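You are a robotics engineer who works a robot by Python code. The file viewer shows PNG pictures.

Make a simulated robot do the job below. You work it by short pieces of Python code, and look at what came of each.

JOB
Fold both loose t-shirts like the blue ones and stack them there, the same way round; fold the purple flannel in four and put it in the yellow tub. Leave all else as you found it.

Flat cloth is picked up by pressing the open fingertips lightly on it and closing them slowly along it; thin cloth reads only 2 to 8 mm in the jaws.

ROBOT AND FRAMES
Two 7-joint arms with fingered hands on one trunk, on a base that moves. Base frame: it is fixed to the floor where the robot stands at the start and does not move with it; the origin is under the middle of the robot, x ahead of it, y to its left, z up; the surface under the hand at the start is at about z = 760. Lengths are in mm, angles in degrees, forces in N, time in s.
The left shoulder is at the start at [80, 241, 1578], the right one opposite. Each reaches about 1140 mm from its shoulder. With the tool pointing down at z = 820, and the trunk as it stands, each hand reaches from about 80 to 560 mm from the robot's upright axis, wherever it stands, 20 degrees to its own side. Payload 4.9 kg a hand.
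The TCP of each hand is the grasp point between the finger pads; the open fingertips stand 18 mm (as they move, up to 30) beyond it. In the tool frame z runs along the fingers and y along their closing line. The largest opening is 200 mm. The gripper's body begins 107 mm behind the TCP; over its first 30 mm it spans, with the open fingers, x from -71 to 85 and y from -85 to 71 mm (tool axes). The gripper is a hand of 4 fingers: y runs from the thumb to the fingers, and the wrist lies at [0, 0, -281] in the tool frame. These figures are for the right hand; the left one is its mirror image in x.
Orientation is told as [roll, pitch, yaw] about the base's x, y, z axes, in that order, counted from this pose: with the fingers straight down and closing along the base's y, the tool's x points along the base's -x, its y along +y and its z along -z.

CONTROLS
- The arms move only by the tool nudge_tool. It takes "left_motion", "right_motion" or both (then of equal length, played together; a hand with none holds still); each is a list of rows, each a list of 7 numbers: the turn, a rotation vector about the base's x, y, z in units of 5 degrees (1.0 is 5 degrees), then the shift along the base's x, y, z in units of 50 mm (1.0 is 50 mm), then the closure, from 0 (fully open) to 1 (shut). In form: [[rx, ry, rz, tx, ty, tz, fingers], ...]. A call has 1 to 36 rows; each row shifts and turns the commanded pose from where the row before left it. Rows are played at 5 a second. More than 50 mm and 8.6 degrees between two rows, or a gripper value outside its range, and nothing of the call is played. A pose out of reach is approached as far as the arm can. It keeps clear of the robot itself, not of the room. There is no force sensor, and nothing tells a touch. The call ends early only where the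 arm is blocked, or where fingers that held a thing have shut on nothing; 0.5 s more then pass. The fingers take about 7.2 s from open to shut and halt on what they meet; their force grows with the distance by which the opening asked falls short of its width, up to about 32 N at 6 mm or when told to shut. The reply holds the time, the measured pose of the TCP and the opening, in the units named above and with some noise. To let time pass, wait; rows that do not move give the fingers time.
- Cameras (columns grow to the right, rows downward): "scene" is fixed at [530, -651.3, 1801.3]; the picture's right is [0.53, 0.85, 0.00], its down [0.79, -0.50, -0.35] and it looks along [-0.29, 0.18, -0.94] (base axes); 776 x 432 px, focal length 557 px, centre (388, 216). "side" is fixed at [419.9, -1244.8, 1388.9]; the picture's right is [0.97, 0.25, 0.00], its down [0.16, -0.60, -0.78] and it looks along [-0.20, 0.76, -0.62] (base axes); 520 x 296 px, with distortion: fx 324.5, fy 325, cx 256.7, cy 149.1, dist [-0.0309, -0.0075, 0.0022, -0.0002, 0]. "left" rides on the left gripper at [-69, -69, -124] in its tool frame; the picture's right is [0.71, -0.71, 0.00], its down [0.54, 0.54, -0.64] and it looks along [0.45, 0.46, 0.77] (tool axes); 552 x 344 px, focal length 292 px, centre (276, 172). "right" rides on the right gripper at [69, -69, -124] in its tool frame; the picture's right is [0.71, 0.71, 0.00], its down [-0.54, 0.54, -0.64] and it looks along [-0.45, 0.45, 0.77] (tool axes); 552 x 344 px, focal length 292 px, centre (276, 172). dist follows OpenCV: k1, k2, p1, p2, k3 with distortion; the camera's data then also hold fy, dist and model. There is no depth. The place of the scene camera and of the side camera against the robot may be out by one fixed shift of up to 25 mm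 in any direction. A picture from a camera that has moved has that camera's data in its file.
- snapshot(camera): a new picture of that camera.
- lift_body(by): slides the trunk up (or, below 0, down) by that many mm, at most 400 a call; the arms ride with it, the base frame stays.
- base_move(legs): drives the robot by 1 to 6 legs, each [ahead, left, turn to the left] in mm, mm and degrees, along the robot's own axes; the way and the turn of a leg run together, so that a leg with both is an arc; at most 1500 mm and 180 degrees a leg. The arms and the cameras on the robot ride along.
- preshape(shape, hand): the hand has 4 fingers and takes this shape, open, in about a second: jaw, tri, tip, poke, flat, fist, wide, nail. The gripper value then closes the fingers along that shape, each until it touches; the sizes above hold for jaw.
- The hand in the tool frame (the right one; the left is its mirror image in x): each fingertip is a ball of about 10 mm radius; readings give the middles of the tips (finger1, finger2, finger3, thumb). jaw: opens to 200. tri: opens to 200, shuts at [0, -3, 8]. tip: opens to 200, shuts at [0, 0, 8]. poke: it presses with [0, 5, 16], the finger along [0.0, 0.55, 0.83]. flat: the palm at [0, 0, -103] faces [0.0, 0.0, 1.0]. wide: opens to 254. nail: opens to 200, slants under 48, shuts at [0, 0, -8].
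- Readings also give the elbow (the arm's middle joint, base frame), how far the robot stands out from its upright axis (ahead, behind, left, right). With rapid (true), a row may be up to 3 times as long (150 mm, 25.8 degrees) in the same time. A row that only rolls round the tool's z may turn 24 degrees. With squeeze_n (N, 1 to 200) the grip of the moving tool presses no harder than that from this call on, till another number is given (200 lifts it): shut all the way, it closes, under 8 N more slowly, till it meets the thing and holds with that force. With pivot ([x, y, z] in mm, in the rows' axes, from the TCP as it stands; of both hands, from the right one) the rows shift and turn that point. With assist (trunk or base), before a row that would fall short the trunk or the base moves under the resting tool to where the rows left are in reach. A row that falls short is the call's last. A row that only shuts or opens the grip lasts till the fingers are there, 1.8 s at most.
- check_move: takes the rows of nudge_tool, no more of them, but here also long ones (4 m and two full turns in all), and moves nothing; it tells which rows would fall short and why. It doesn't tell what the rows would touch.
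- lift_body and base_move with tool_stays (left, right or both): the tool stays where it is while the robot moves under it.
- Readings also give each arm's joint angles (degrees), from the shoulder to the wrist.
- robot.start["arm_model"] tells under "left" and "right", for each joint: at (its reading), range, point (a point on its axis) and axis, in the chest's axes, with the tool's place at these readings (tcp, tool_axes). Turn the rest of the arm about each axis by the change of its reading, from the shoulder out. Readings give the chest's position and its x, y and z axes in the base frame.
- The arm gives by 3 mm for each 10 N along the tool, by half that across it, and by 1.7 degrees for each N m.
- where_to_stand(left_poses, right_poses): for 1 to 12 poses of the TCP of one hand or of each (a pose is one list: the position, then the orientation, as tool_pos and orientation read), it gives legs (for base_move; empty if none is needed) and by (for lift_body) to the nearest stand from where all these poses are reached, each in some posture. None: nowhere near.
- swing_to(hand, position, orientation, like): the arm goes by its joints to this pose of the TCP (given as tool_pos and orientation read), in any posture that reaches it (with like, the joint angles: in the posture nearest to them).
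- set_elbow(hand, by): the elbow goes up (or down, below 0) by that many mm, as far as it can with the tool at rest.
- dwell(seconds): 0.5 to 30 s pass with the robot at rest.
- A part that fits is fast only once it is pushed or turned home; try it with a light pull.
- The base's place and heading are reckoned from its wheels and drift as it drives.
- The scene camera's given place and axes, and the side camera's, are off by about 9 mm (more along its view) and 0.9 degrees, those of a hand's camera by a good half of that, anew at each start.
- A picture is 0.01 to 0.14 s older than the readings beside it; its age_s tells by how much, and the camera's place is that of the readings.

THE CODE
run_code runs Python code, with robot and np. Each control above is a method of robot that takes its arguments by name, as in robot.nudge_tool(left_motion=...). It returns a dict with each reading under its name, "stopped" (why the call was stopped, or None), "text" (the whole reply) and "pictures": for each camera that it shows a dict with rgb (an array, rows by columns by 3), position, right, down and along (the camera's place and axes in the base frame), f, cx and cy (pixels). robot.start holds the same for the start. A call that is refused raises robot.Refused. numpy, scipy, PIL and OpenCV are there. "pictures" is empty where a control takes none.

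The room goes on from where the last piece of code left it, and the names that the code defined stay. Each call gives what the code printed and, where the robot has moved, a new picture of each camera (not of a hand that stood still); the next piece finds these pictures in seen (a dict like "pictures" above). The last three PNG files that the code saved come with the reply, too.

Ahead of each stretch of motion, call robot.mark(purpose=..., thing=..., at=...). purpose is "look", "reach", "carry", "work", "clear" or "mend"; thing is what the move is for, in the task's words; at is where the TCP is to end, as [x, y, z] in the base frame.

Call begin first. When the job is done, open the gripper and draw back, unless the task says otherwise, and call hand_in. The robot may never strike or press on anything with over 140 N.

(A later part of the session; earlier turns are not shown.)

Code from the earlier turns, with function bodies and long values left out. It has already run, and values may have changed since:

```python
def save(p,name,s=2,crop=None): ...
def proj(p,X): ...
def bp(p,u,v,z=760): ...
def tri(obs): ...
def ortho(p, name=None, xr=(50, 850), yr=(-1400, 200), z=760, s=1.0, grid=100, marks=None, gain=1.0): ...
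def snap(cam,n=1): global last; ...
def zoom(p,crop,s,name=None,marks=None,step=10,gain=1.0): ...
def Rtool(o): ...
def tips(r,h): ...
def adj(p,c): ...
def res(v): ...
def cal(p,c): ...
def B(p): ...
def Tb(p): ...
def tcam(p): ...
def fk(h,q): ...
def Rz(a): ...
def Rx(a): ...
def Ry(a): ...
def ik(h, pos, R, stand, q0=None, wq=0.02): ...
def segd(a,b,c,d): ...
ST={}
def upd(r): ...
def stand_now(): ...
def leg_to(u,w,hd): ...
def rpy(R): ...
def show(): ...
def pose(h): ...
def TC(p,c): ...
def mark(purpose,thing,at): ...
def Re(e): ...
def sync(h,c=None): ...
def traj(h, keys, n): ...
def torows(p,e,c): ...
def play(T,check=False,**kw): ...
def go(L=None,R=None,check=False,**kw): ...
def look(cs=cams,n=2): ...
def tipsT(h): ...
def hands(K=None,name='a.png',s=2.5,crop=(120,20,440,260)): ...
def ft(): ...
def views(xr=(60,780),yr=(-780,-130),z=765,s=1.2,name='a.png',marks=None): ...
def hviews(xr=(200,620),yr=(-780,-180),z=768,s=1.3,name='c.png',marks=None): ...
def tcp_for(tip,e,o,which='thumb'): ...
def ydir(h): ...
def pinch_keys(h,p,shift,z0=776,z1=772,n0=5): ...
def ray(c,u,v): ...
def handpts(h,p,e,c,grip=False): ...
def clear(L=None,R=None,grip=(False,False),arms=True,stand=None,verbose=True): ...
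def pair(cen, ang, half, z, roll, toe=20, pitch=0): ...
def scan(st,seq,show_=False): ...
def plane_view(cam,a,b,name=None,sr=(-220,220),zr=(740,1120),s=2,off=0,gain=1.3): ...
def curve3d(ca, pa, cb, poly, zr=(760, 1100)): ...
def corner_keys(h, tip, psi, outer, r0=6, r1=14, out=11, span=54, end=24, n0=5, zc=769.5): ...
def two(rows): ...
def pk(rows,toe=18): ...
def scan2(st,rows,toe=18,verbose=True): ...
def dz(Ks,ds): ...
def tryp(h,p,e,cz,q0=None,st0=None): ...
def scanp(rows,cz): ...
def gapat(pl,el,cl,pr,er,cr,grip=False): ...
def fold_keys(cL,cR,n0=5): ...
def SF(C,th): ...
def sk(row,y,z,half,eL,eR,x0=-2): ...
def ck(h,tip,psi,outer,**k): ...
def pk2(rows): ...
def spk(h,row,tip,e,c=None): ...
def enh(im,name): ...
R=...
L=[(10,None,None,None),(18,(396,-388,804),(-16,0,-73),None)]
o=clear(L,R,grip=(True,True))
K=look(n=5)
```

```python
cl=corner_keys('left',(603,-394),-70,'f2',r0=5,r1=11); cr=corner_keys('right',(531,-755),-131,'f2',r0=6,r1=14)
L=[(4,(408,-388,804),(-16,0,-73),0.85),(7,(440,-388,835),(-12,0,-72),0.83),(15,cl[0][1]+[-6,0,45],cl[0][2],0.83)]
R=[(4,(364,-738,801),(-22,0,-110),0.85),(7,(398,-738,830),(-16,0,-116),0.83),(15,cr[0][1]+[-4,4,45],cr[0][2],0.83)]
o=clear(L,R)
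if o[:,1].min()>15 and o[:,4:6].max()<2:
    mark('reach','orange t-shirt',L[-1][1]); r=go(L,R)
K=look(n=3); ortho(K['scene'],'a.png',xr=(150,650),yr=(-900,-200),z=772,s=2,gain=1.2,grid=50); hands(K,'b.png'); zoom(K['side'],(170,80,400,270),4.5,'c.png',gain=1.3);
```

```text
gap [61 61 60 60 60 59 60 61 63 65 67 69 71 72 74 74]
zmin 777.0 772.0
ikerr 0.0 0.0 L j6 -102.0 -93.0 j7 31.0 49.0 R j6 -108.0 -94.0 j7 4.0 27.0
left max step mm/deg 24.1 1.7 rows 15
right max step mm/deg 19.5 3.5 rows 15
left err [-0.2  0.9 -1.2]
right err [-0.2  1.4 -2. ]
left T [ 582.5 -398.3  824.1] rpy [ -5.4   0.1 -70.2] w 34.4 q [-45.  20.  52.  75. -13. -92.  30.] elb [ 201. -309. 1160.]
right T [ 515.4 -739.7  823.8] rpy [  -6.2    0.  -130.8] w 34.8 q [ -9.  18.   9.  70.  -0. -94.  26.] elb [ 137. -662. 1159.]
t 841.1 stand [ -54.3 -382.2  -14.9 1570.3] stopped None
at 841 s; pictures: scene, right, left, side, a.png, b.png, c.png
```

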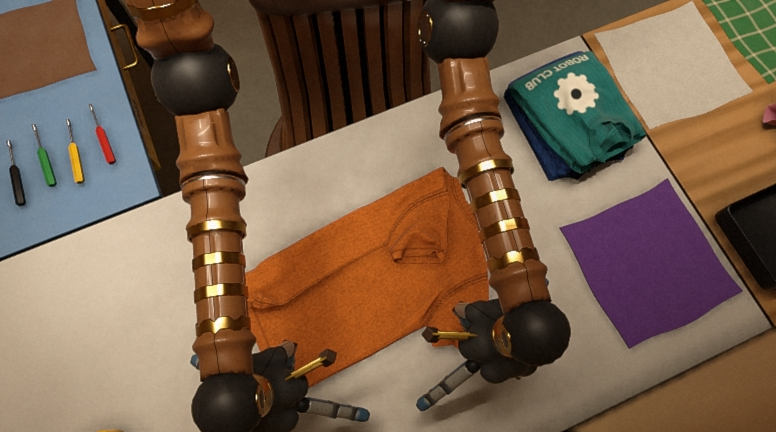

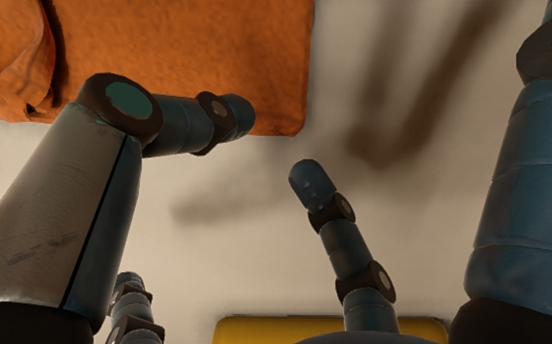

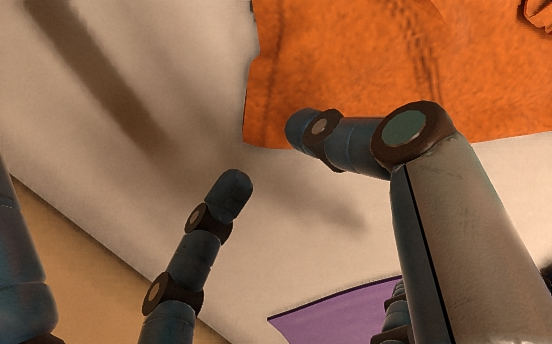

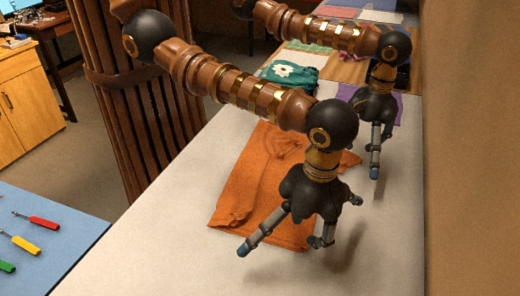

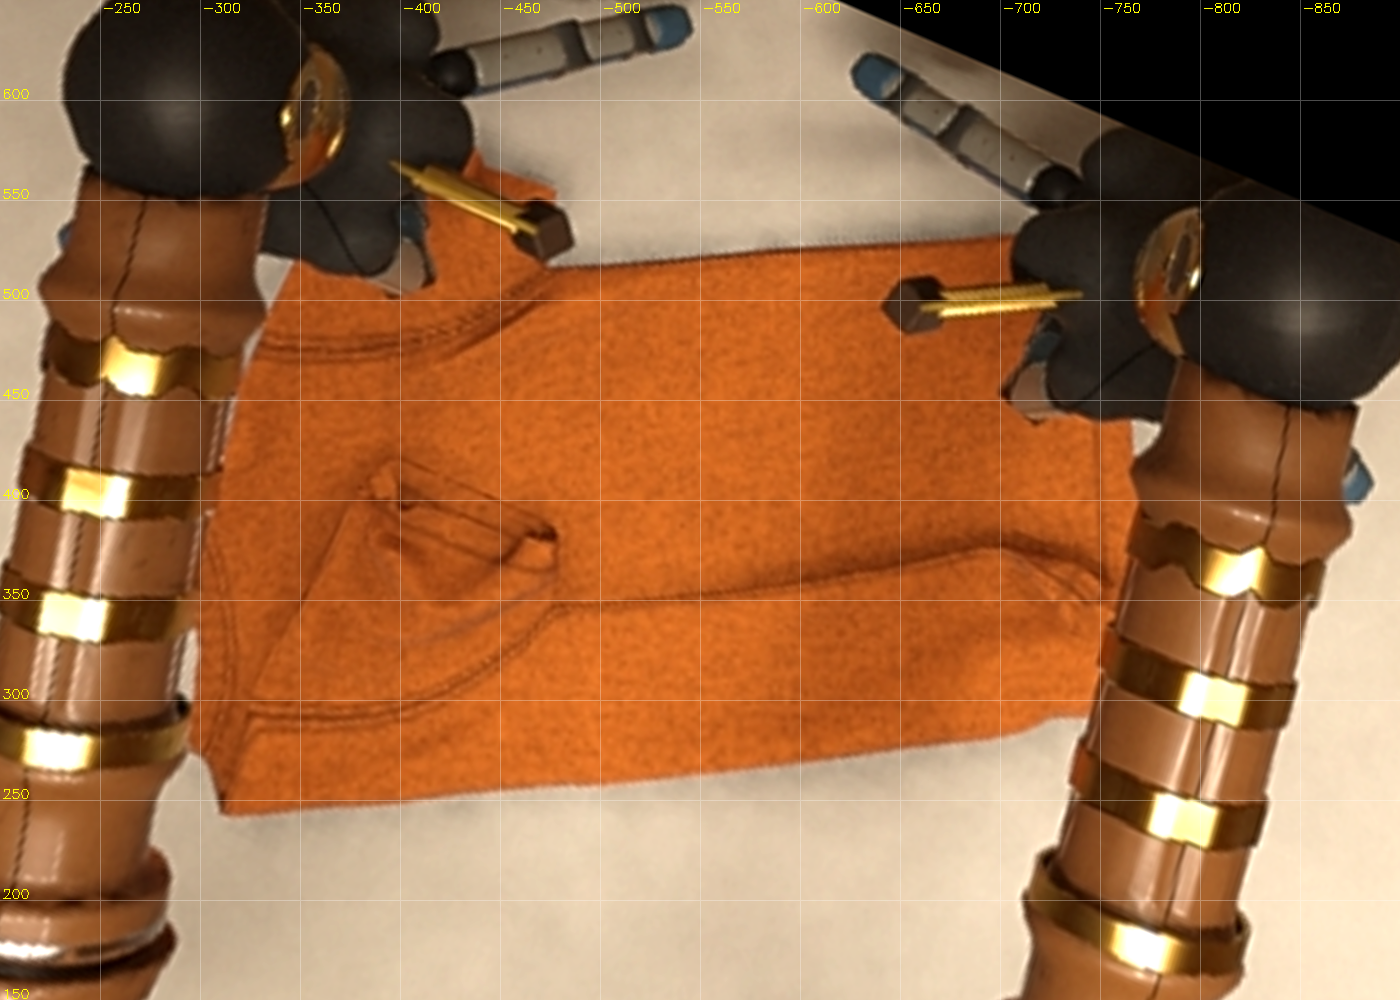

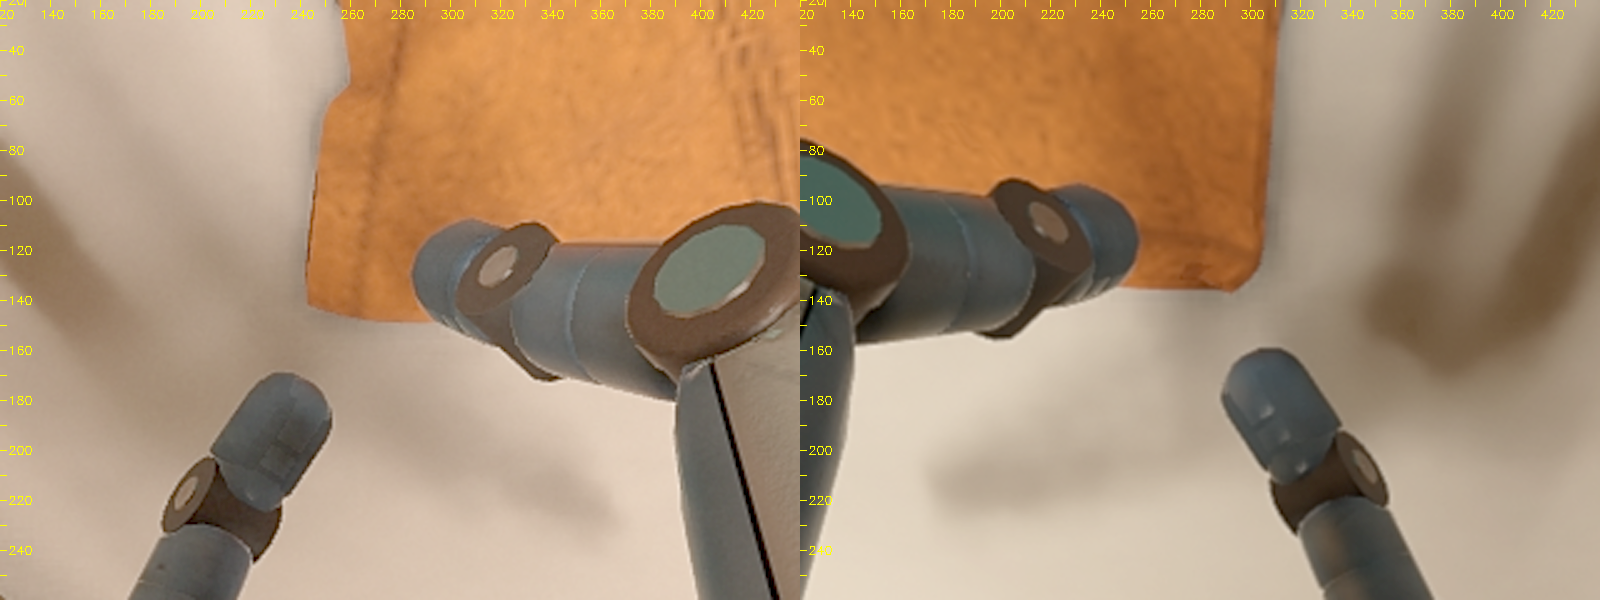

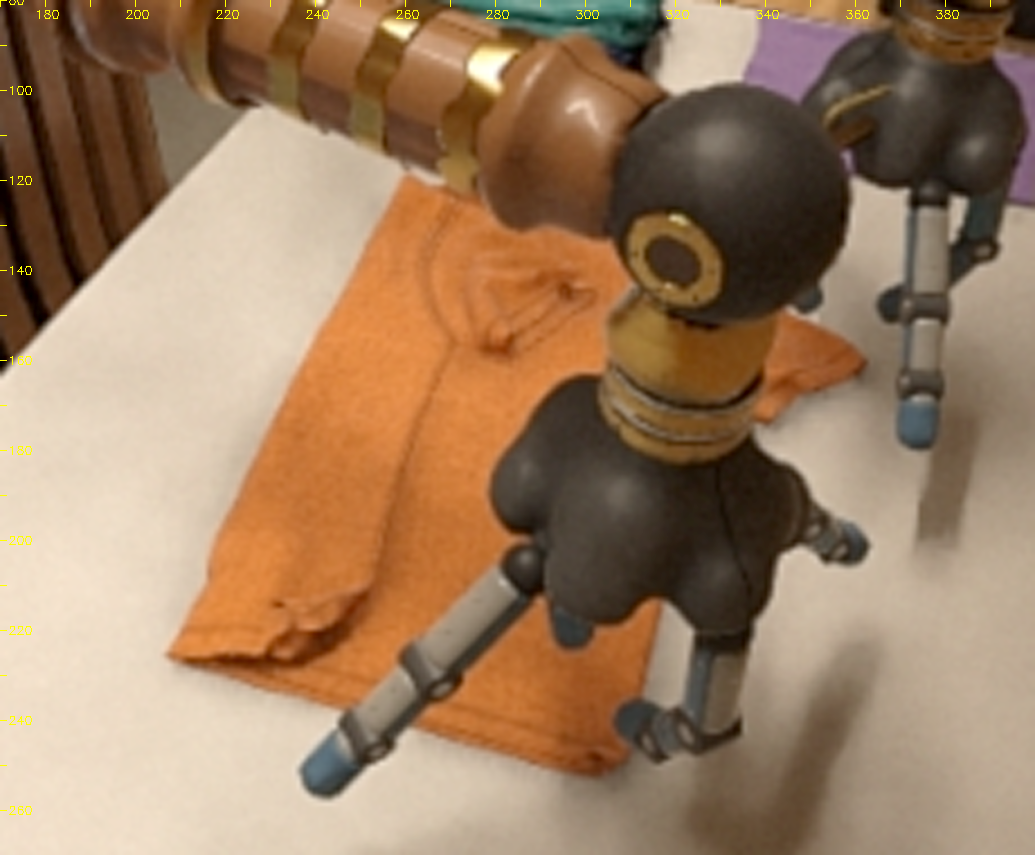

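```python
tl=bp(K['left'],243,141,766); tr=bp(K['right'],301,134,767); print(tl,tr)
L=corner_keys('left',(tl[0]-1,tl[1]-2),-70,'f2',r0=5,r1=11,n0=4); R=corner_keys('right',(tr[0]+1,tr[1]-1),-131,'f2',r0=6,r1=14,n0=4)
o=clear(L,R)
if o[:,1].min()>15 and o[:,4:6].max()<2:
    mark('reach','orange t-shirt',L[-2][1]); r=go(L,R,squeeze_n=9)
K=look(['left','right'],n=2); hands(K,'b.png');
```

```text
[ 601.8 -391.   766. ] [ 532.8 -753.4  767. ]
gap [74 75 76 77 78 77 75 72 69 67 64 62 61 61 61 61 61]
zmin 755.0 755.0
ikerr 0.0 0.0 L j6 -92.0 -85.0 j7 28.0 30.0 R j6 -94.0 -86.0 j7 25.0 27.0
left max step mm/deg 15.4 1.4 rows 16
right max step mm/deg 15.6 1.9 rows 16
left err [ 0.1  0.9 -1.2]
right err [ 0.5  1.1 -1.8]
left T [ 569.6 -403.5  776.3] rpy [-11.1   0.1 -70.3] w 18.8 q [-40.  23.  52.  64. -13. -89.  28.] elb [ 226. -316. 1170.]
right T [ 509.5 -731.8  776.1] rpy [ -13.8   -0.3 -131.1] w 19.2 q [ -7.  24.  10.  54.   1. -90.  25.] elb [ 178. -672. 1179.]
t 844.8 stand [ -54.3 -382.2  -14.9 1570.3] stopped None
at 845 s; pictures: scene, right, left, side, b.png
```

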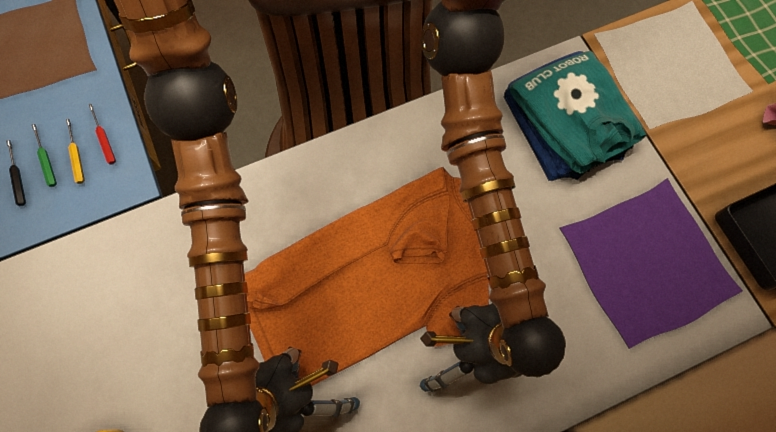

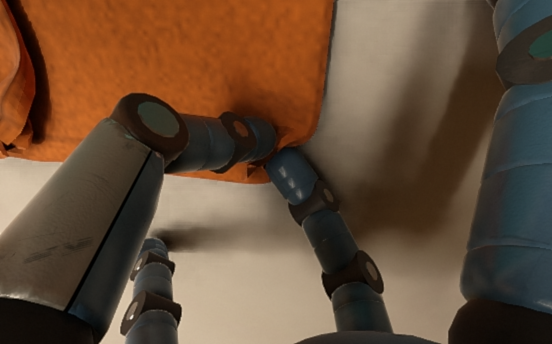

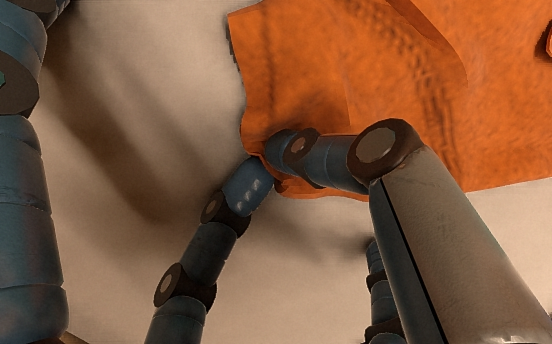

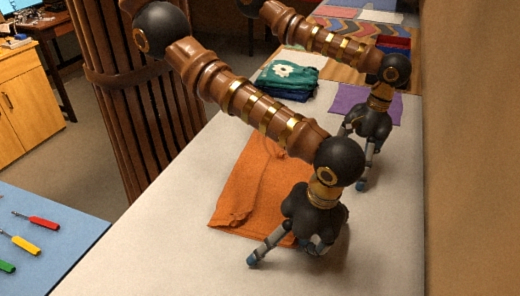

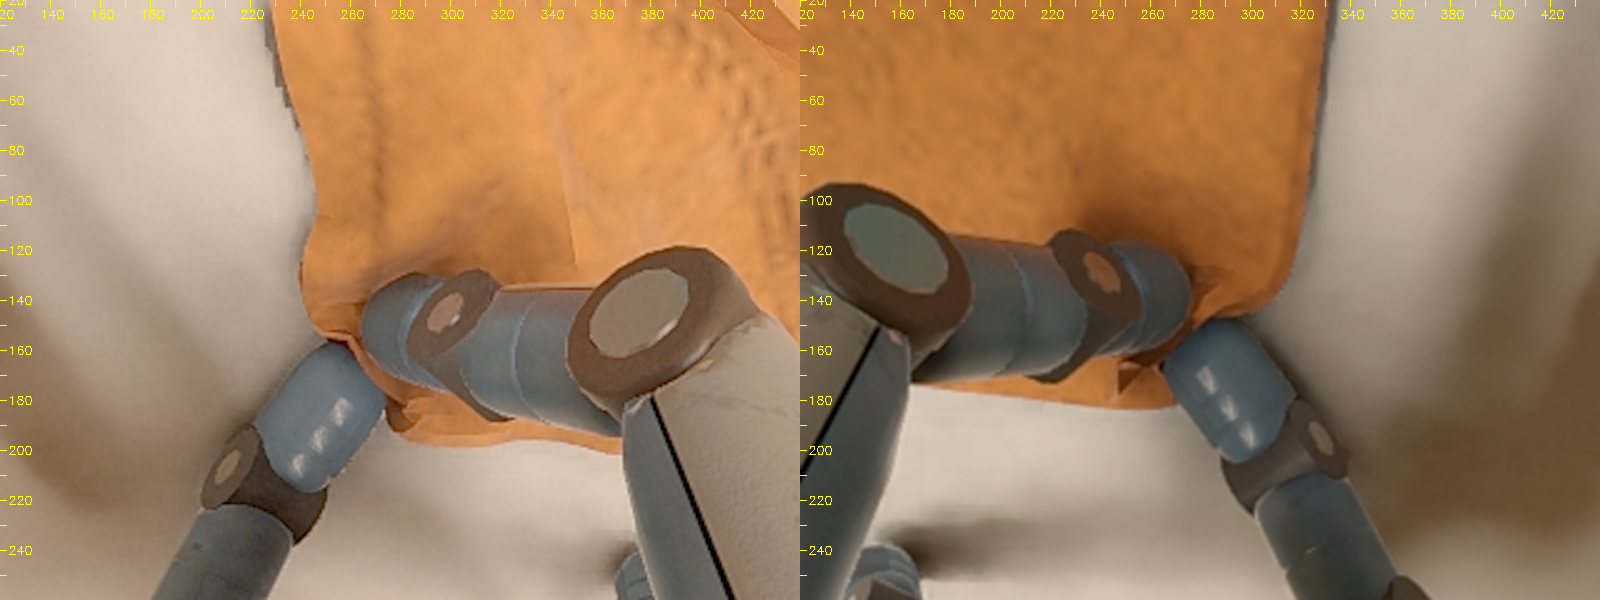

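```python
L=[(4,(545,-400,852),(-6,0,-77),None),(9,(435,-407,903),(2,0,-89),None),(14,(335,-414,868),(10,0,-101),None),(18,(282,-418,812),(15,0,-107),None)]
R=[(4,(500,-742,814),(-8,0,-118),None),(9,(456,-747,838),(4,0,-94),None),(14,(418,-750,823),(14,0,-72),None),(18,(401,-750,799),(19,0,-62),None)]
o=clear(L,R,grip=(True,True))
if o[:,1].min()>15 and o[:,4:6].max()<2:
    mark('work','orange t-shirt',L[-1][1]); r=go(L,R)
K=look(n=3); ortho(K['scene'],'a.png',xr=(150,650),yr=(-900,-200),z=775,s=2,gain=1.2,grid=50); hands(K,'b.png',s=1.5,crop=(0,0,552,344)); zoom(K['side'],(170,80,400,270),4.5,'c.png',gain=1.3);
```

```text
gap [ 87  88  89  92  96  96  90  85  81  81  81  84  88  94 100 107 116 122 125]
zmin 756.0 756.0
ikerr 0.0 0.0 L j6 -104.0 -78.0 j7 28.0 58.0 R j6 -94.0 -76.0 j7 -52.0 25.0
left max step mm/deg 28.0 3.1 rows 18
right max step mm/deg 12.7 5.7 rows 18
left err [-0.1  0.8 -1.2]
right err [ 0.   1.3 -1.7]
left T [ 281.9 -417.2  810.8] rpy [  14.8    0.2 -107. ] w 16.4 q [-76. -26.  18. 111.  -5. -78.  59.] elb [  99.   -9. 1151.]
right T [ 401.  -748.7  797.3] rpy [ 19.   -0.2 -62.4] w 19.2 q [ -2.  -8.   9.  95.  16. -76. -52.] elb [ -61. -638. 1121.]
t 848.9 stand [ -54.3 -382.2  -14.9 1569.9] stopped None
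at 849 s; pictures: scene, right, left, side, a.png, b.png, c.png
```

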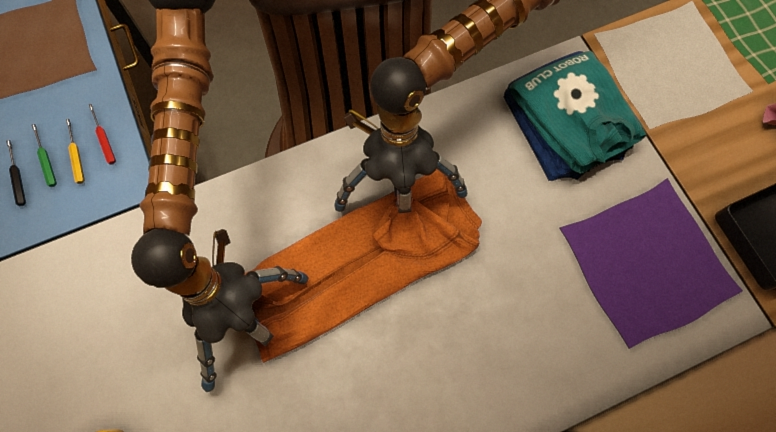

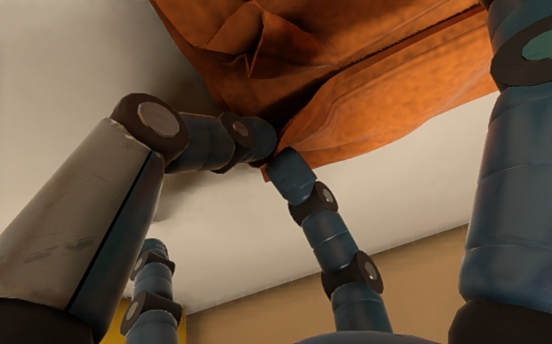

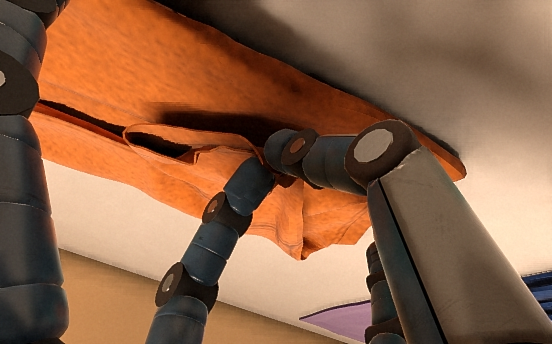

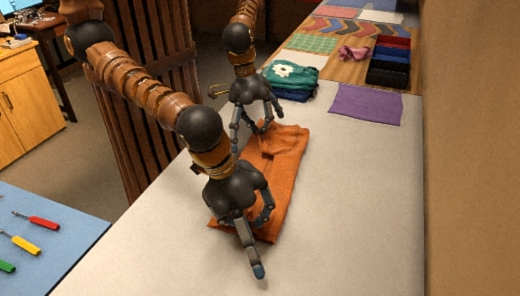

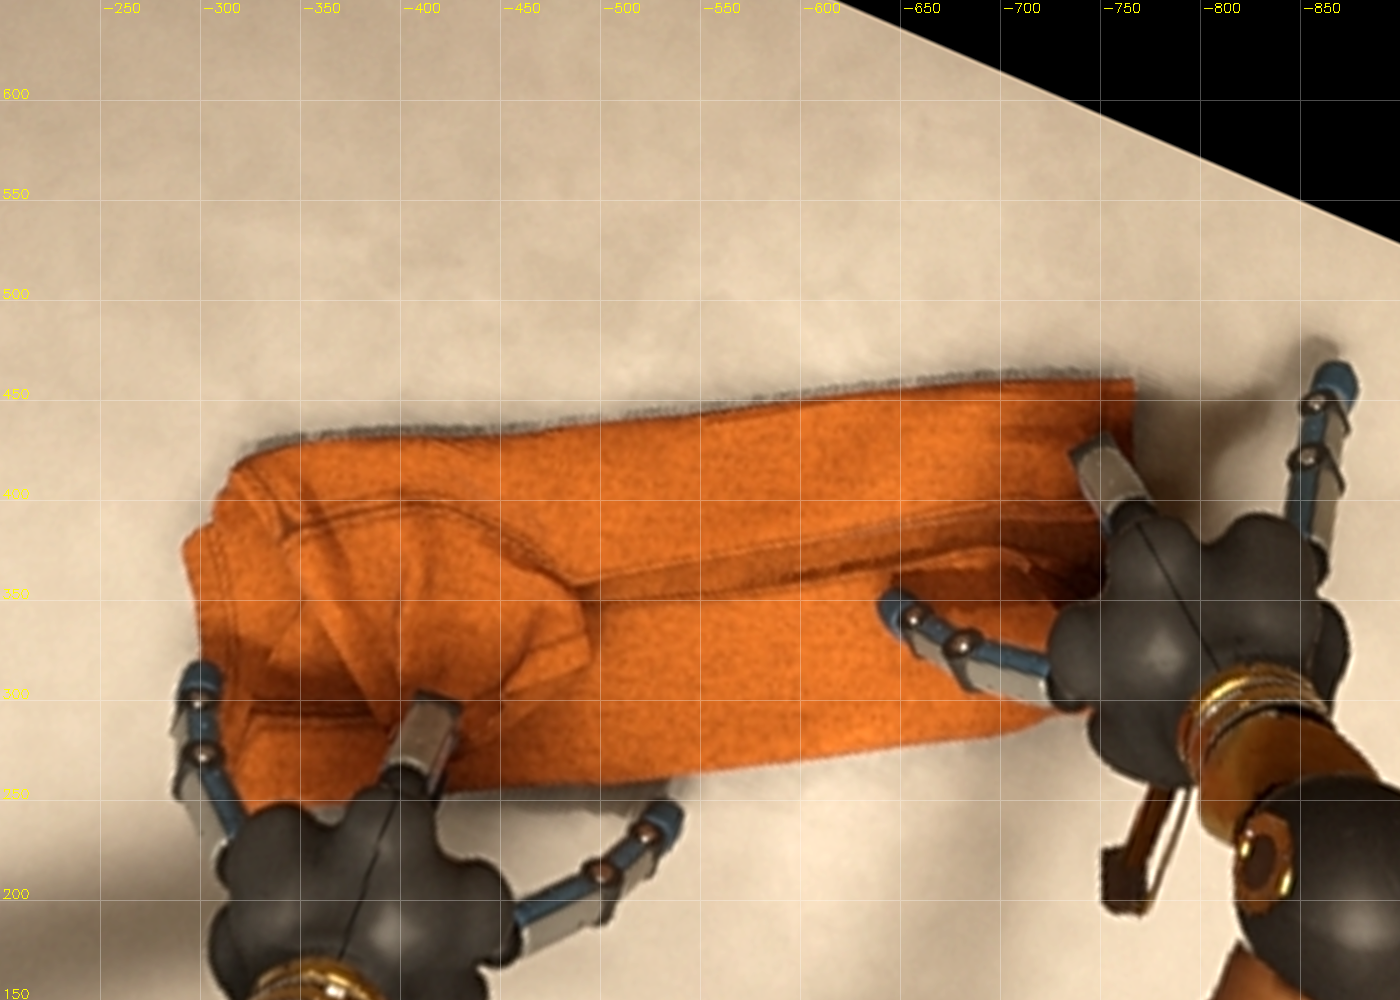

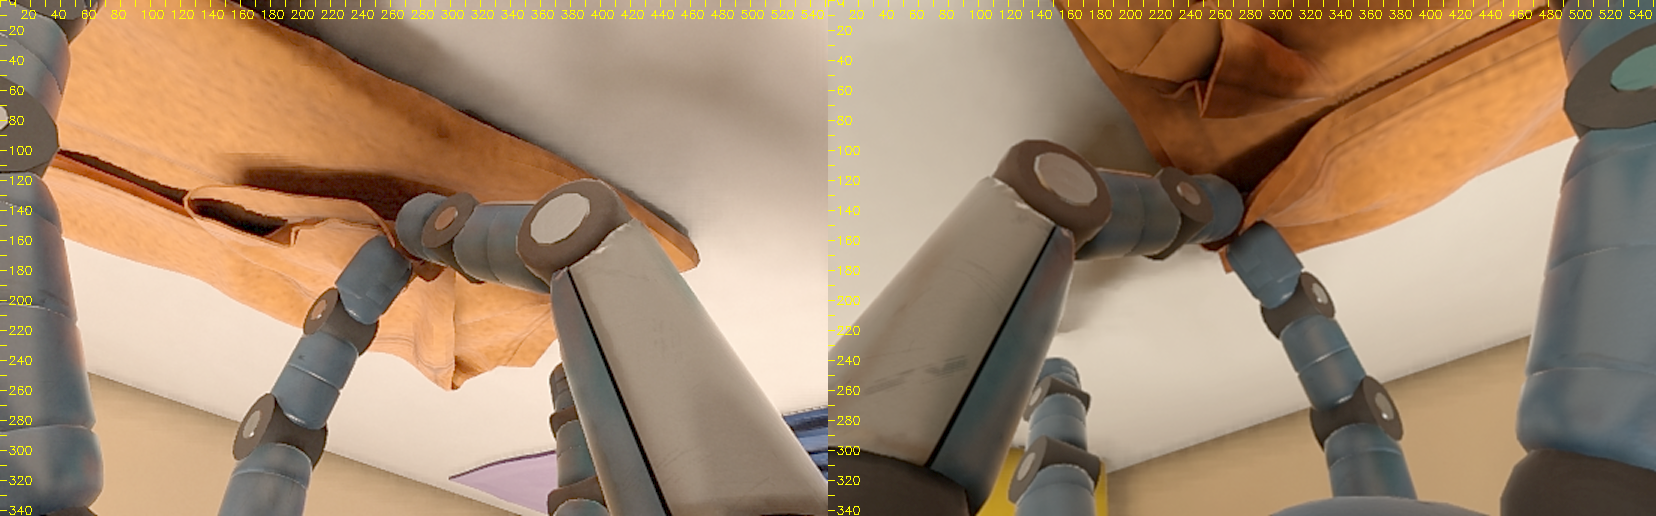

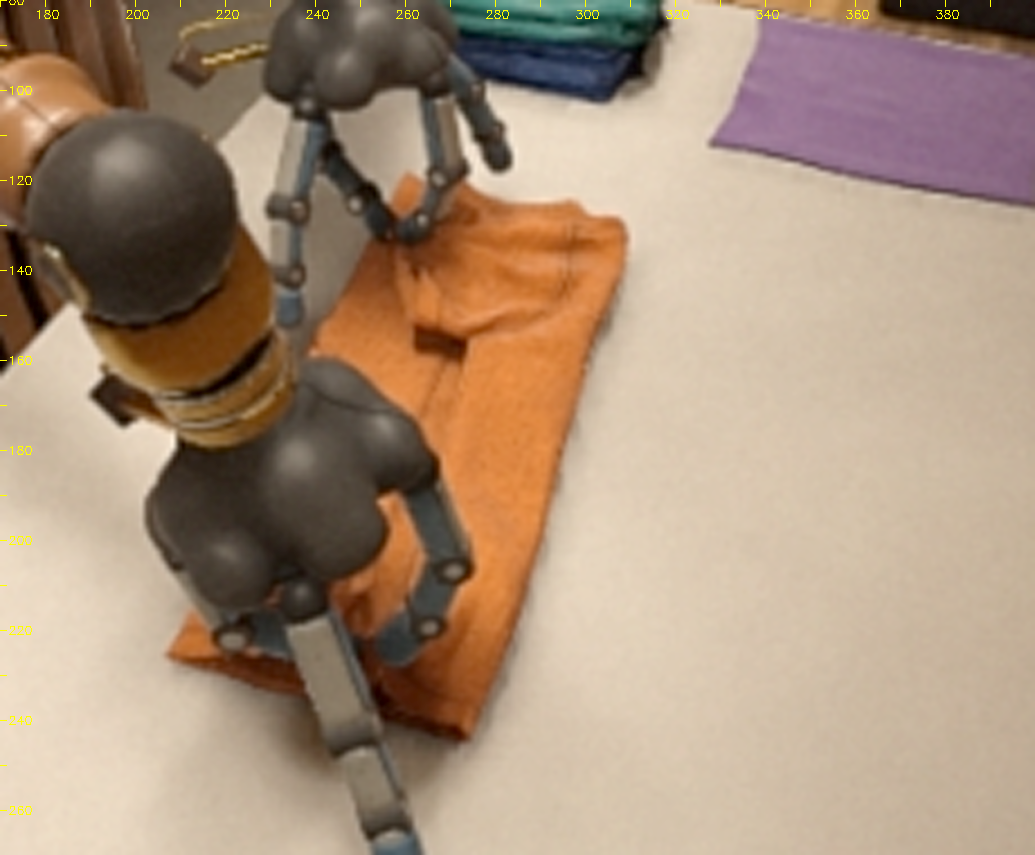

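```python
cl=corner_keys('left',(460,-749),-99,'f2',r0=10,r1=19); cr=corner_keys('right',(291,-754),-63,'thumb',r0=8,r1=16)
L=[(4,(270,-419,811),(15,0,-107),0.85),(7,(258,-425,850),(12,0,-107),0.83),(13,(340,-570,895),(2,0,-103),0.83),(20,cl[0][1]+[0,6,110],cl[0][2],0.83)]
R=[(4,(387,-750,798),(19,0,-62),0.85),(7,(365,-756,840),(16,0,-62),0.83),(13,(310,-790,880),(10,0,-63),0.83),(20,cr[0][1]+[0,0,110],cr[0][2],0.83)]
o=clear(L,R)
for cz in (1570,1530,1500): print(tryp('left',cl[2][1],cl[2][2],cz),tryp('right',cr[2][1],cr[2][2],cz))
print(gapat(cl[0][1],cl[0][2],0.83,cr[0][1],cr[0][2],0.83),gapat(cl[2][1],cl[2][2],0.9,cr[2][1],cr[2][2],0.9,True))
```

```text
gap [ 91  91  90  90  88  87  85  80  66  40   9  -6  19  33  12 -19 -35 -43 -19   5  11]
zmin 785.0 770.0
ikerr 0.0 0.0 L j6 -102.0 -78.0 j7 37.0 62.0 R j6 -96.0 -76.0 j7 -53.0 -46.0
l [ 428.6 -744.   778.6] cz1570 err 23 q [-43  49  37  11 -19 -69  36] elb [ 301 -463 1304] r [ 319.8 -739.3  778.2] cz1570 err 0 q [ -2 -17   8 101  15 -74 -51] elb [-126 -622 1131]
l [ 428.6 -744.   778.6] cz1530 err 8 q [-43  52  39  11 -22 -74  36] elb [ 307 -472 1279] r [ 319.8 -739.3  778.2] cz1530 err 0 q [ -2 -18   9 107  15 -79 -50] elb [-132 -621 1092]
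l [ 428.6 -744.   778.6] cz1500 err 0 q [-43  47  19  23  -2 -84  38] elb [ 288 -466 1227] r [ 319.8 -739.3  778.2] cz1500 err 0 q [ -1 -18   9 111  15 -83 -49] elb [-134 -620 1063]
13.156439908489993 8.090929011863537
at 849 s; pictures: none, as the robot has not moved
```

```python
cl=corner_keys('left',(460,-749),-97,'f2',r0=10,r1=19); cr=corner_keys('right',(291,-754),-66,'thumb',r0=10,r1=18)
L=[(4,(270,-419,811),(15,0,-107),0.85),(7,(260,-422,850),(12,0,-107),0.83),(14,(430,-540,895),(0,0,-100),0.83),(21,cl[0][1]+[4,6,110],cl[0][2],0.83)]
R=[(4,(387,-750,798),(19,0,-62),0.85),(7,(362,-756,840),(16,0,-62),0.83),(13,(295,-765,880),(14,0,-65),0.83),(21,cr[0][1]+[-4,0,110],cr[0][2],0.83)]
o=clear(L,R)
print(gapat(cl[0][1],cl[0][2],0.83,cr[0][1],cr[0][2],0.83),gapat(cl[2][1],cl[2][2],0.9,cr[2][1],cr[2][2],0.9,True))
if o[:,1].min()>8 and o[:,4:6].max()<2:
    mark('reach','orange t-shirt',cl[0][1]+[4,6,40]); r=go(L,R)
    upd(robot.lift_body(by=-70)); sync('left'); sync('right'); show()
    K=look(n=3); ortho(K['scene'],'a.png',xr=(150,650),yr=(-900,-200),z=775,s=2,gain=1.2,grid=50); hands(K,'b.png')
```

```text
gap [91 91 90 90 88 87 84 78 61 33 26 61 87 77 68 56 35 12  4 11 17 19]
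zmin 785.0 770.0
ikerr 0.0 0.0 L j6 -102.0 -78.0 j7 32.0 62.0 R j6 -94.0 -76.0 j7 -53.0 -44.0
12.607732532371095 7.298994674050036
at 849 s; pictures: none, as the robot has not moved
```

```python
L=[(4,(270,-419,811),(15,0,-107),0.85),(7,(260,-422,850),(12,0,-107),0.83),(14,(440,-540,895),(0,0,-98),0.83),(19,(470,-700,893),(-7,0,-96),0.83),(22,cl[0][1]+[4,2,110],cl[0][2],0.83)]
R=[(4,(387,-750,798),(19,0,-62),0.85),(7,(362,-756,840),(16,0,-62),0.83),(13,(290,-762,880),(14,0,-67),0.83),(22,cr[0][1]+[-4,0,110],cr[0][2],0.83)]
o=clear(L,R)
if o[:,1].min()>8 and o[:,4:6].max()<2:
    mark('reach','orange t-shirt',cl[0][1]+[4,2,40]); r=go(L,R)
    upd(robot.lift_body(by=-70)); sync('left'); sync('right'); show()
    K=look(n=3); ortho(K['scene'],'a.png',xr=(150,650),yr=(-900,-200),z=775,s=2,gain=1.2,grid=50); hands(K,'b.png')
```

```text
gap [91 91 90 90 88 87 84 78 60 31 26 65 89 84 80 70 48 32 27 30 31 23 20]
zmin 785.0 770.0
ikerr 0.0 0.0 L j6 -102.0 -78.0 j7 33.0 62.0 R j6 -94.0 -76.0 j7 -53.0 -44.0
left max step mm/deg 41.5 2.6 rows 22
right max step mm/deg 20.3 1.3 rows 22
left err [-0.3  1.7 -1.3]
right err [ 0.   0.5 -2. ]
left T [ 449.6 -743.6  891.3] rpy [-10.    0.2 -97.1] w 35.2 q [-55.  41.  36.  48. -17. -92.  36.] elb [ 214. -461. 1253.]
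right T [ 300.  -747.8  890.6] rpy [ 10.2  -0.3 -65.9] w 33.2 q [ -2. -17.   8. 118.  10. -93. -44.] elb [-133. -620. 1131.]
t 854.7 stand [ -54.3 -382.2  -14.9 1570.3] stopped None
left T [ 449.3 -744.   822.2] rpy [-10.    0.2 -97.2] w 35.2 q [-56.  41.  38.  48. -18. -92.  36.] elb [ 213. -463. 1184.]
right T [ 299.9 -748.1  821.3] rpy [ 10.2  -0.3 -65.9] w 33.2 q [ -3. -17.   9. 118.  10. -93. -44.] elb [-134. -623. 1061.]
t 856.1 stand [ -54.3 -382.2  -14.9 1500. ] stopped None
at 856 s; pictures: scene, right, left, side, a.png, b.png
```

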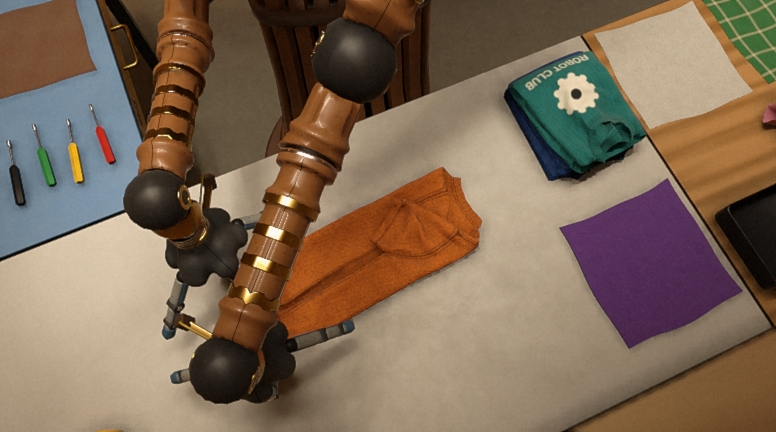

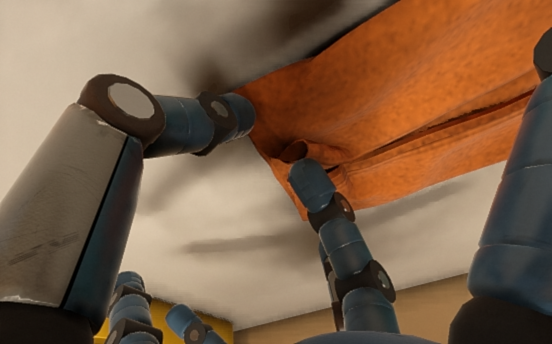

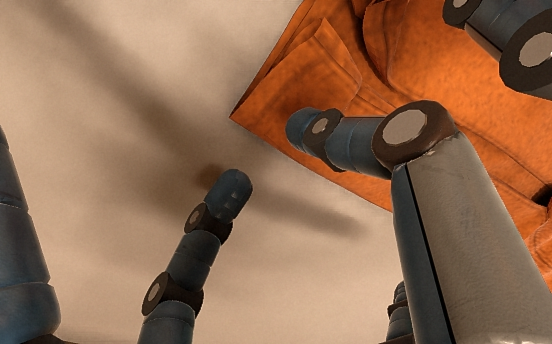

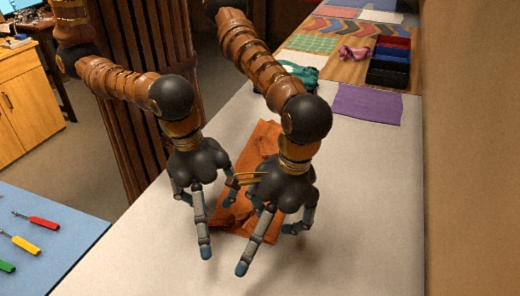

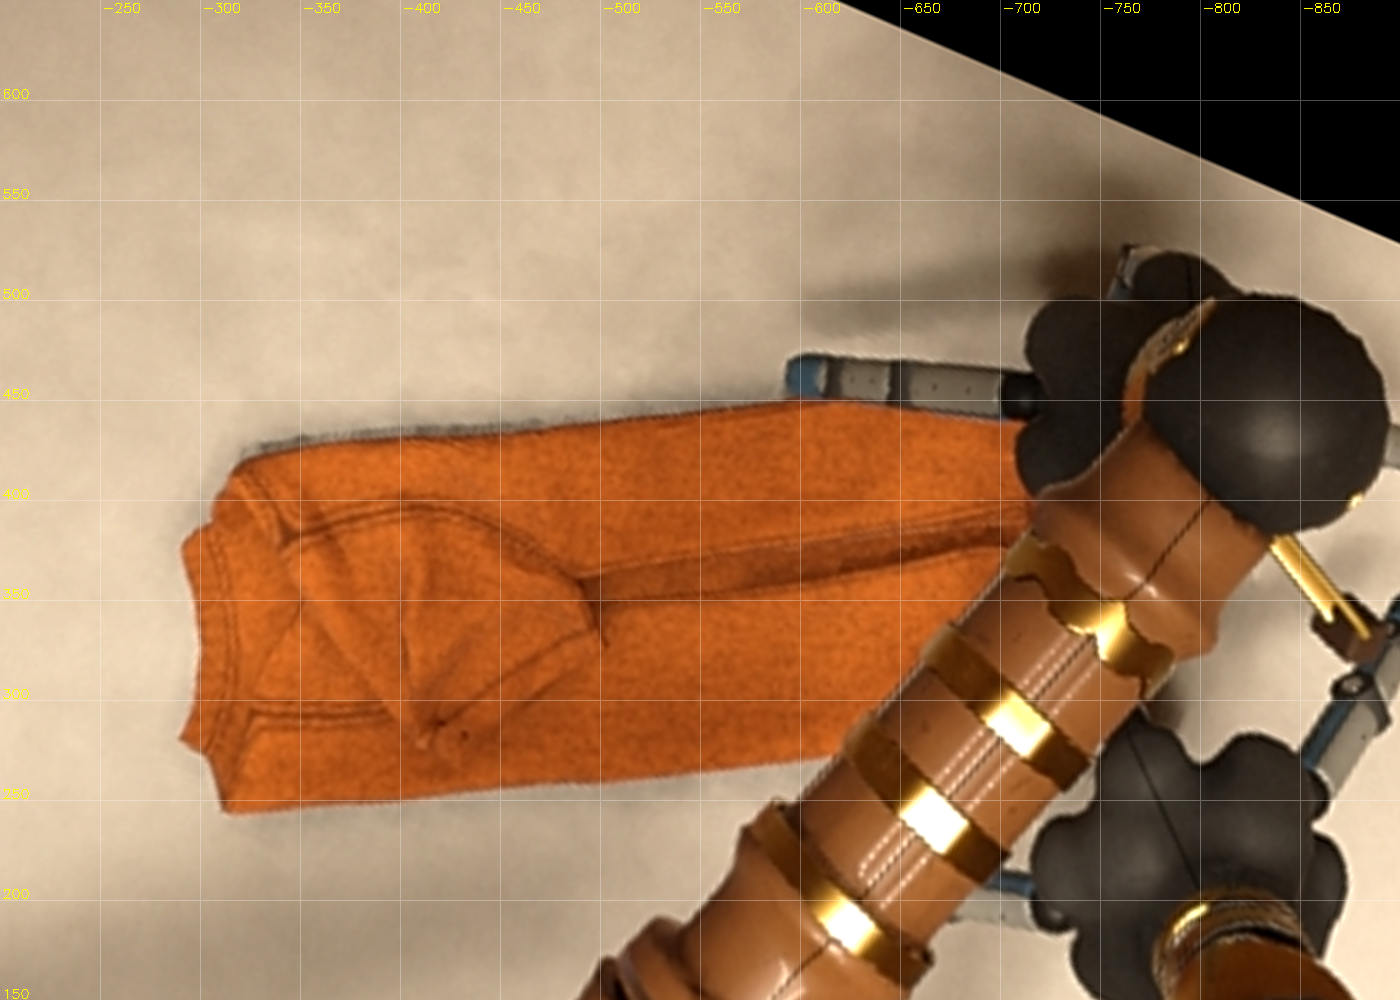

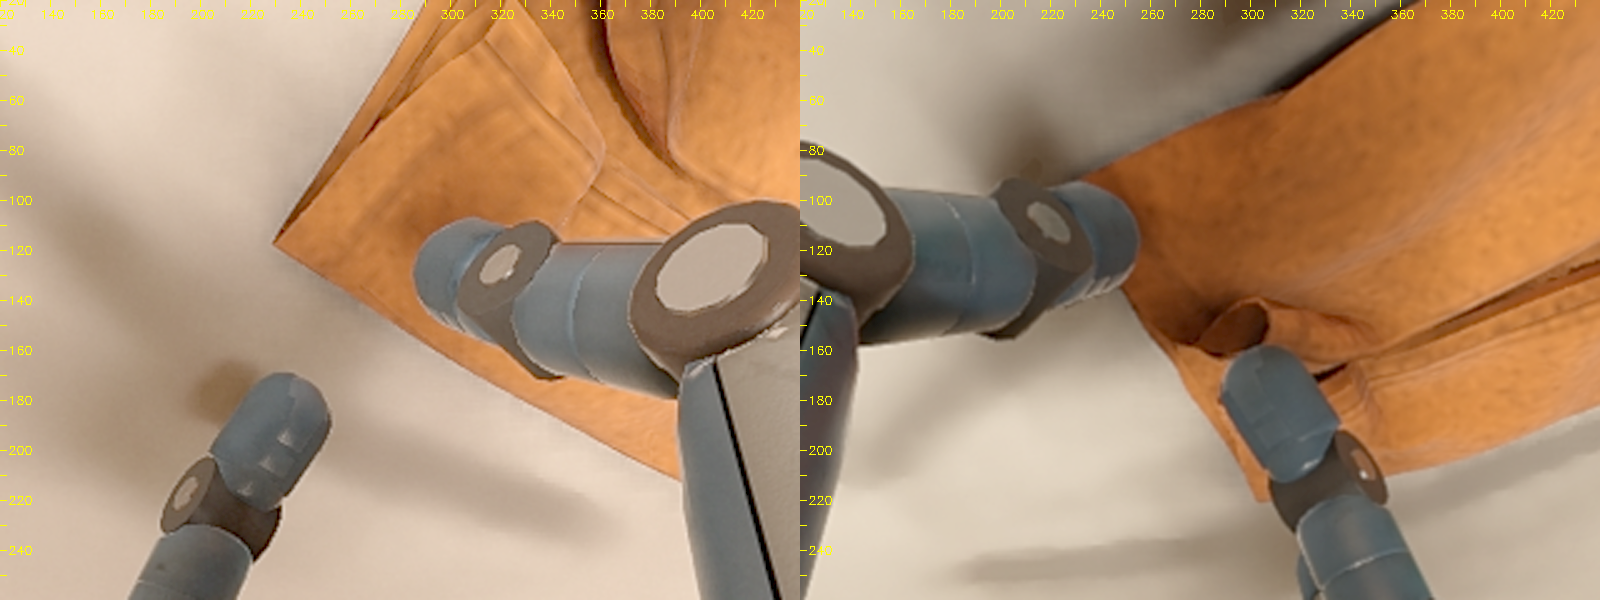

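```python
print([bp(K['left'],u,v,z_).round() for u,v,z_ in [(229,117,766),(260,138,768),(300,163,768),(290,0,765)]])
print([bp(K['right'],u,v,z_).round() for u,v,z_ in [(235,90,766),(310,57,766),(250,138,765),(303,221,766),(295,150,785)]])
print(bp(K['side'],207,226,766).round())
```

```text
[array([ 454., -764.,  766.]), array([ 454., -739.,  768.]), array([ 454., -702.,  768.]), array([ 378., -774.,  765.])]
[array([ 286., -761.,  766.]), array([ 285., -711.,  766.]), array([ 327., -768.,  765.]), array([ 454., -764.,  766.]), array([ 335., -739.,  785.])]
[ 293. -776.  766.]
at 856 s; pictures: none, as the robot has not moved
```

```python
L=corner_keys('left',(454,-747),-94,'f2',r0=10,r1=19,n0=4); R=corner_keys('right',(286,-757),-69,'thumb',r0=9,r1=18,n0=4)
o=clear(L,R); o2=clear(L,R,grip=(True,True))
if min(o[:9,1].min(),o2[9:,1].min())>3 and o[:,4:6].max()<2:
    mark('reach','orange t-shirt',L[-2][1]); r=go(L,R,squeeze_n=9)
    K=look(['left','right'],n=2); hands(K,'b.png');
```

```text
gap [19 18 14 11  8  8  8  8  8  9 10 12 15 15 15 15 15]
zmin 755.0 755.0
ikerr 0.0 0.0 L j6 -92.0 -86.0 j7 36.0 40.0 R j6 -93.0 -80.0 j7 -44.0 -41.0
gap [19 18 14 11  8  8  8  8  8  9 10 12 15 15 15 15 15]
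zmin 755.0 755.0
ikerr 0.0 0.0 L j6 -92.0 -86.0 j7 36.0 40.0 R j6 -93.0 -80.0 j7 -44.0 -41.0
left max step mm/deg 13.9 2.1 rows 16
right max step mm/deg 13.4 2.1 rows 16
left err [ 0.  -0.3 -0.3]
right err [-0.4  0.4  0.1]
left T [ 422.3 -745.   778.3] rpy [-18.9   0.1 -93.8] w 20.0 q [-49.  47.  39.  28. -17. -85.  39.] elb [ 262. -471. 1219.]
right T [ 315.5 -745.2  778.6] rpy [ 17.7   0.2 -69. ] w 17.2 q [ -1. -19.  10. 112.  15. -81. -44.] elb [-147. -616. 1064.]
t 859.5 stand [ -54.3 -382.2  -14.9 1500. ] stopped None
at 860 s; pictures: scene, right, left, side, b.png
```

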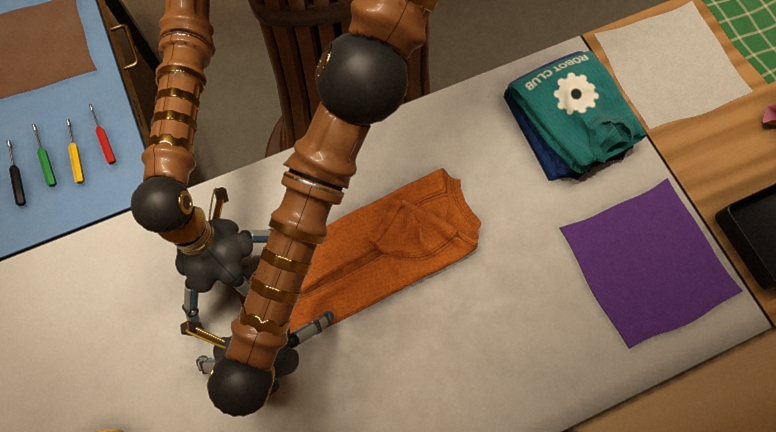

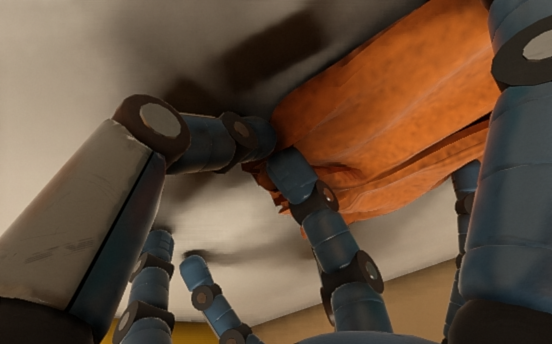

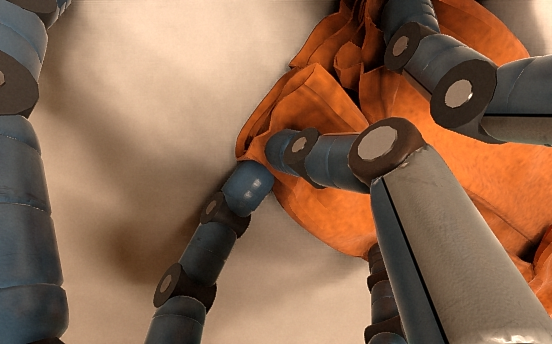

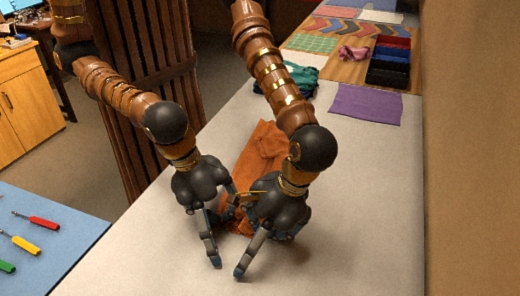

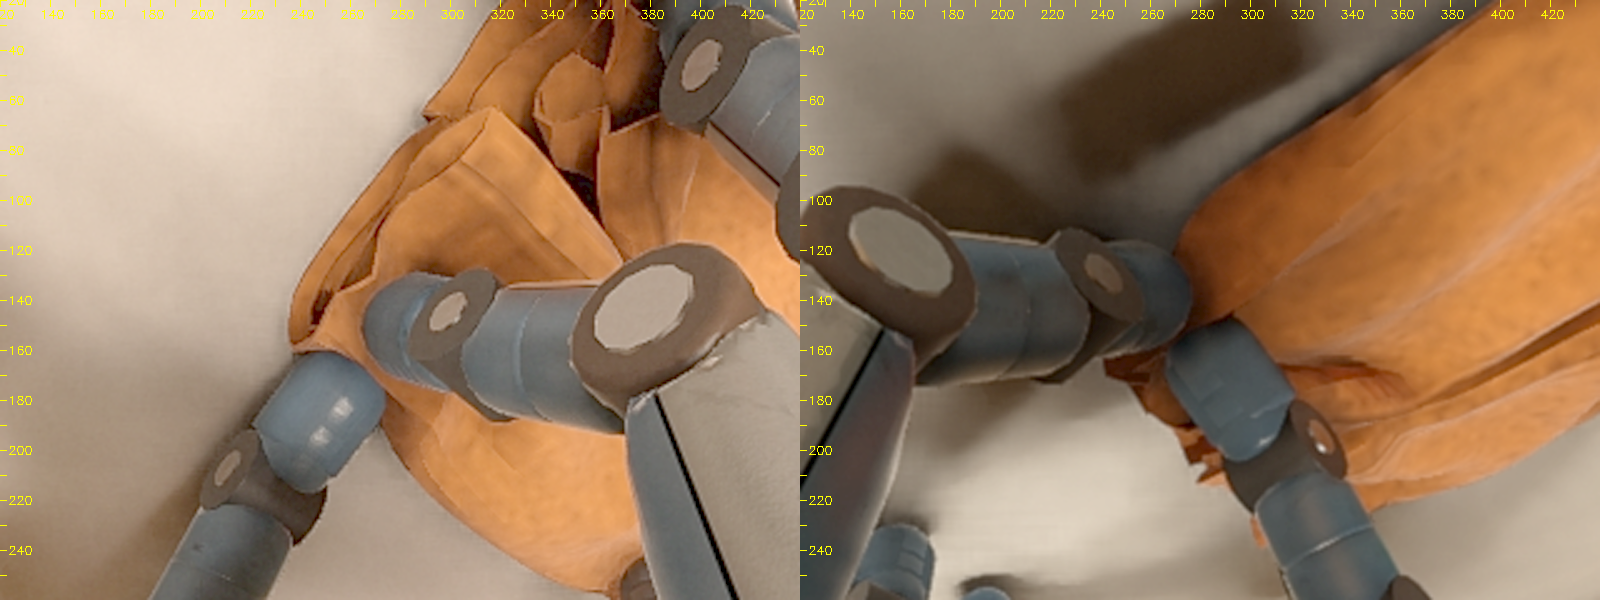

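```python
rows=[(3,(368,-738),2,62,812,18,18,0,14),(8,(360,-660),4.8,72,880,16,16,-4,18)]
L,R=pk2(rows); o=clear(L,R,grip=(True,True))
if o[:,1].min()>3 and o[:,4:6].max()<2:
    mark('work','orange t-shirt',L[-1][1]); r=go(L,R)
    if ST['left_width']>8 and ST['right_width']>8:
        upd(robot.lift_body(by=190,tool_stays='both')); show(); sync('left'); sync('right')
        rows=[(5,(349,-535),4.8,73,890,16,16,-10,20),(10,(340,-425),4.8,73,868,16,16,-14,20),(16,(333,-342),4.8,73,822,16,16,-16,20)]
        L,R=pk2(rows); o=clear(L,R,grip=(True,True))
K=look(n=2); zoom(K['side'],(170,80,400,270),4.5,'c.png',gain=1.3);
```

```text
gap [15 18 24 30 34 39 41 42 43]
zmin 756.0 756.0
ikerr 0.0 0.0 L j6 -112.0 -86.0 j7 24.0 38.0 R j6 -90.0 -80.0 j7 -44.0 -32.0
left max step mm/deg 28.8 3.8 rows 8
right max step mm/deg 27.7 2.4 rows 8
left err [-0.1 -0.1 -0.7]
right err [ 0.1  0.  -0.2]
left T [ 431.6 -654.1  879.3] rpy [ -16.    -4.2 -103.1] w 20.0 q [ -60.   31.   42.   75.  -10. -111.   23.] elb [ 177. -409. 1131.]
right T [ 288.3 -666.   879.8] rpy [ 16.   -3.8 -67.6] w 14.8 q [ -5. -26.   0. 131.   6. -90. -32.] elb [-193. -609. 1078.]
t 861.6 stand [ -54.3 -382.2  -14.9 1499.7] stopped None
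left T [ 432.3 -654.1  879.3] rpy [ -16.1   -4.1 -103.1] w 20.0 q [-49.  36.  41.  37. -14. -80.  22.] elb [ 235. -414. 1343.]
right T [ 288.9 -665.7  878.8] rpy [ 16.   -3.7 -67.6] w 14.8 q [ -5. -24.   0. 104.   6. -64. -35.] elb [-183. -610. 1263.]
t 864.9 stand [ -54.3 -382.2  -14.9 1688.3] stopped None
gap [43 44 42 41 39 39 39 39 39 39 40 40 40 40 40 40 40]
zmin 772.0 772.0
ikerr 0.0 0.0 L j6 -95.0 -81.0 j7 -5.0 22.0 R j6 -64.0 -60.0 j7 -35.0 25.0
at 865 s; pictures: scene, right, left, side, c.png
```

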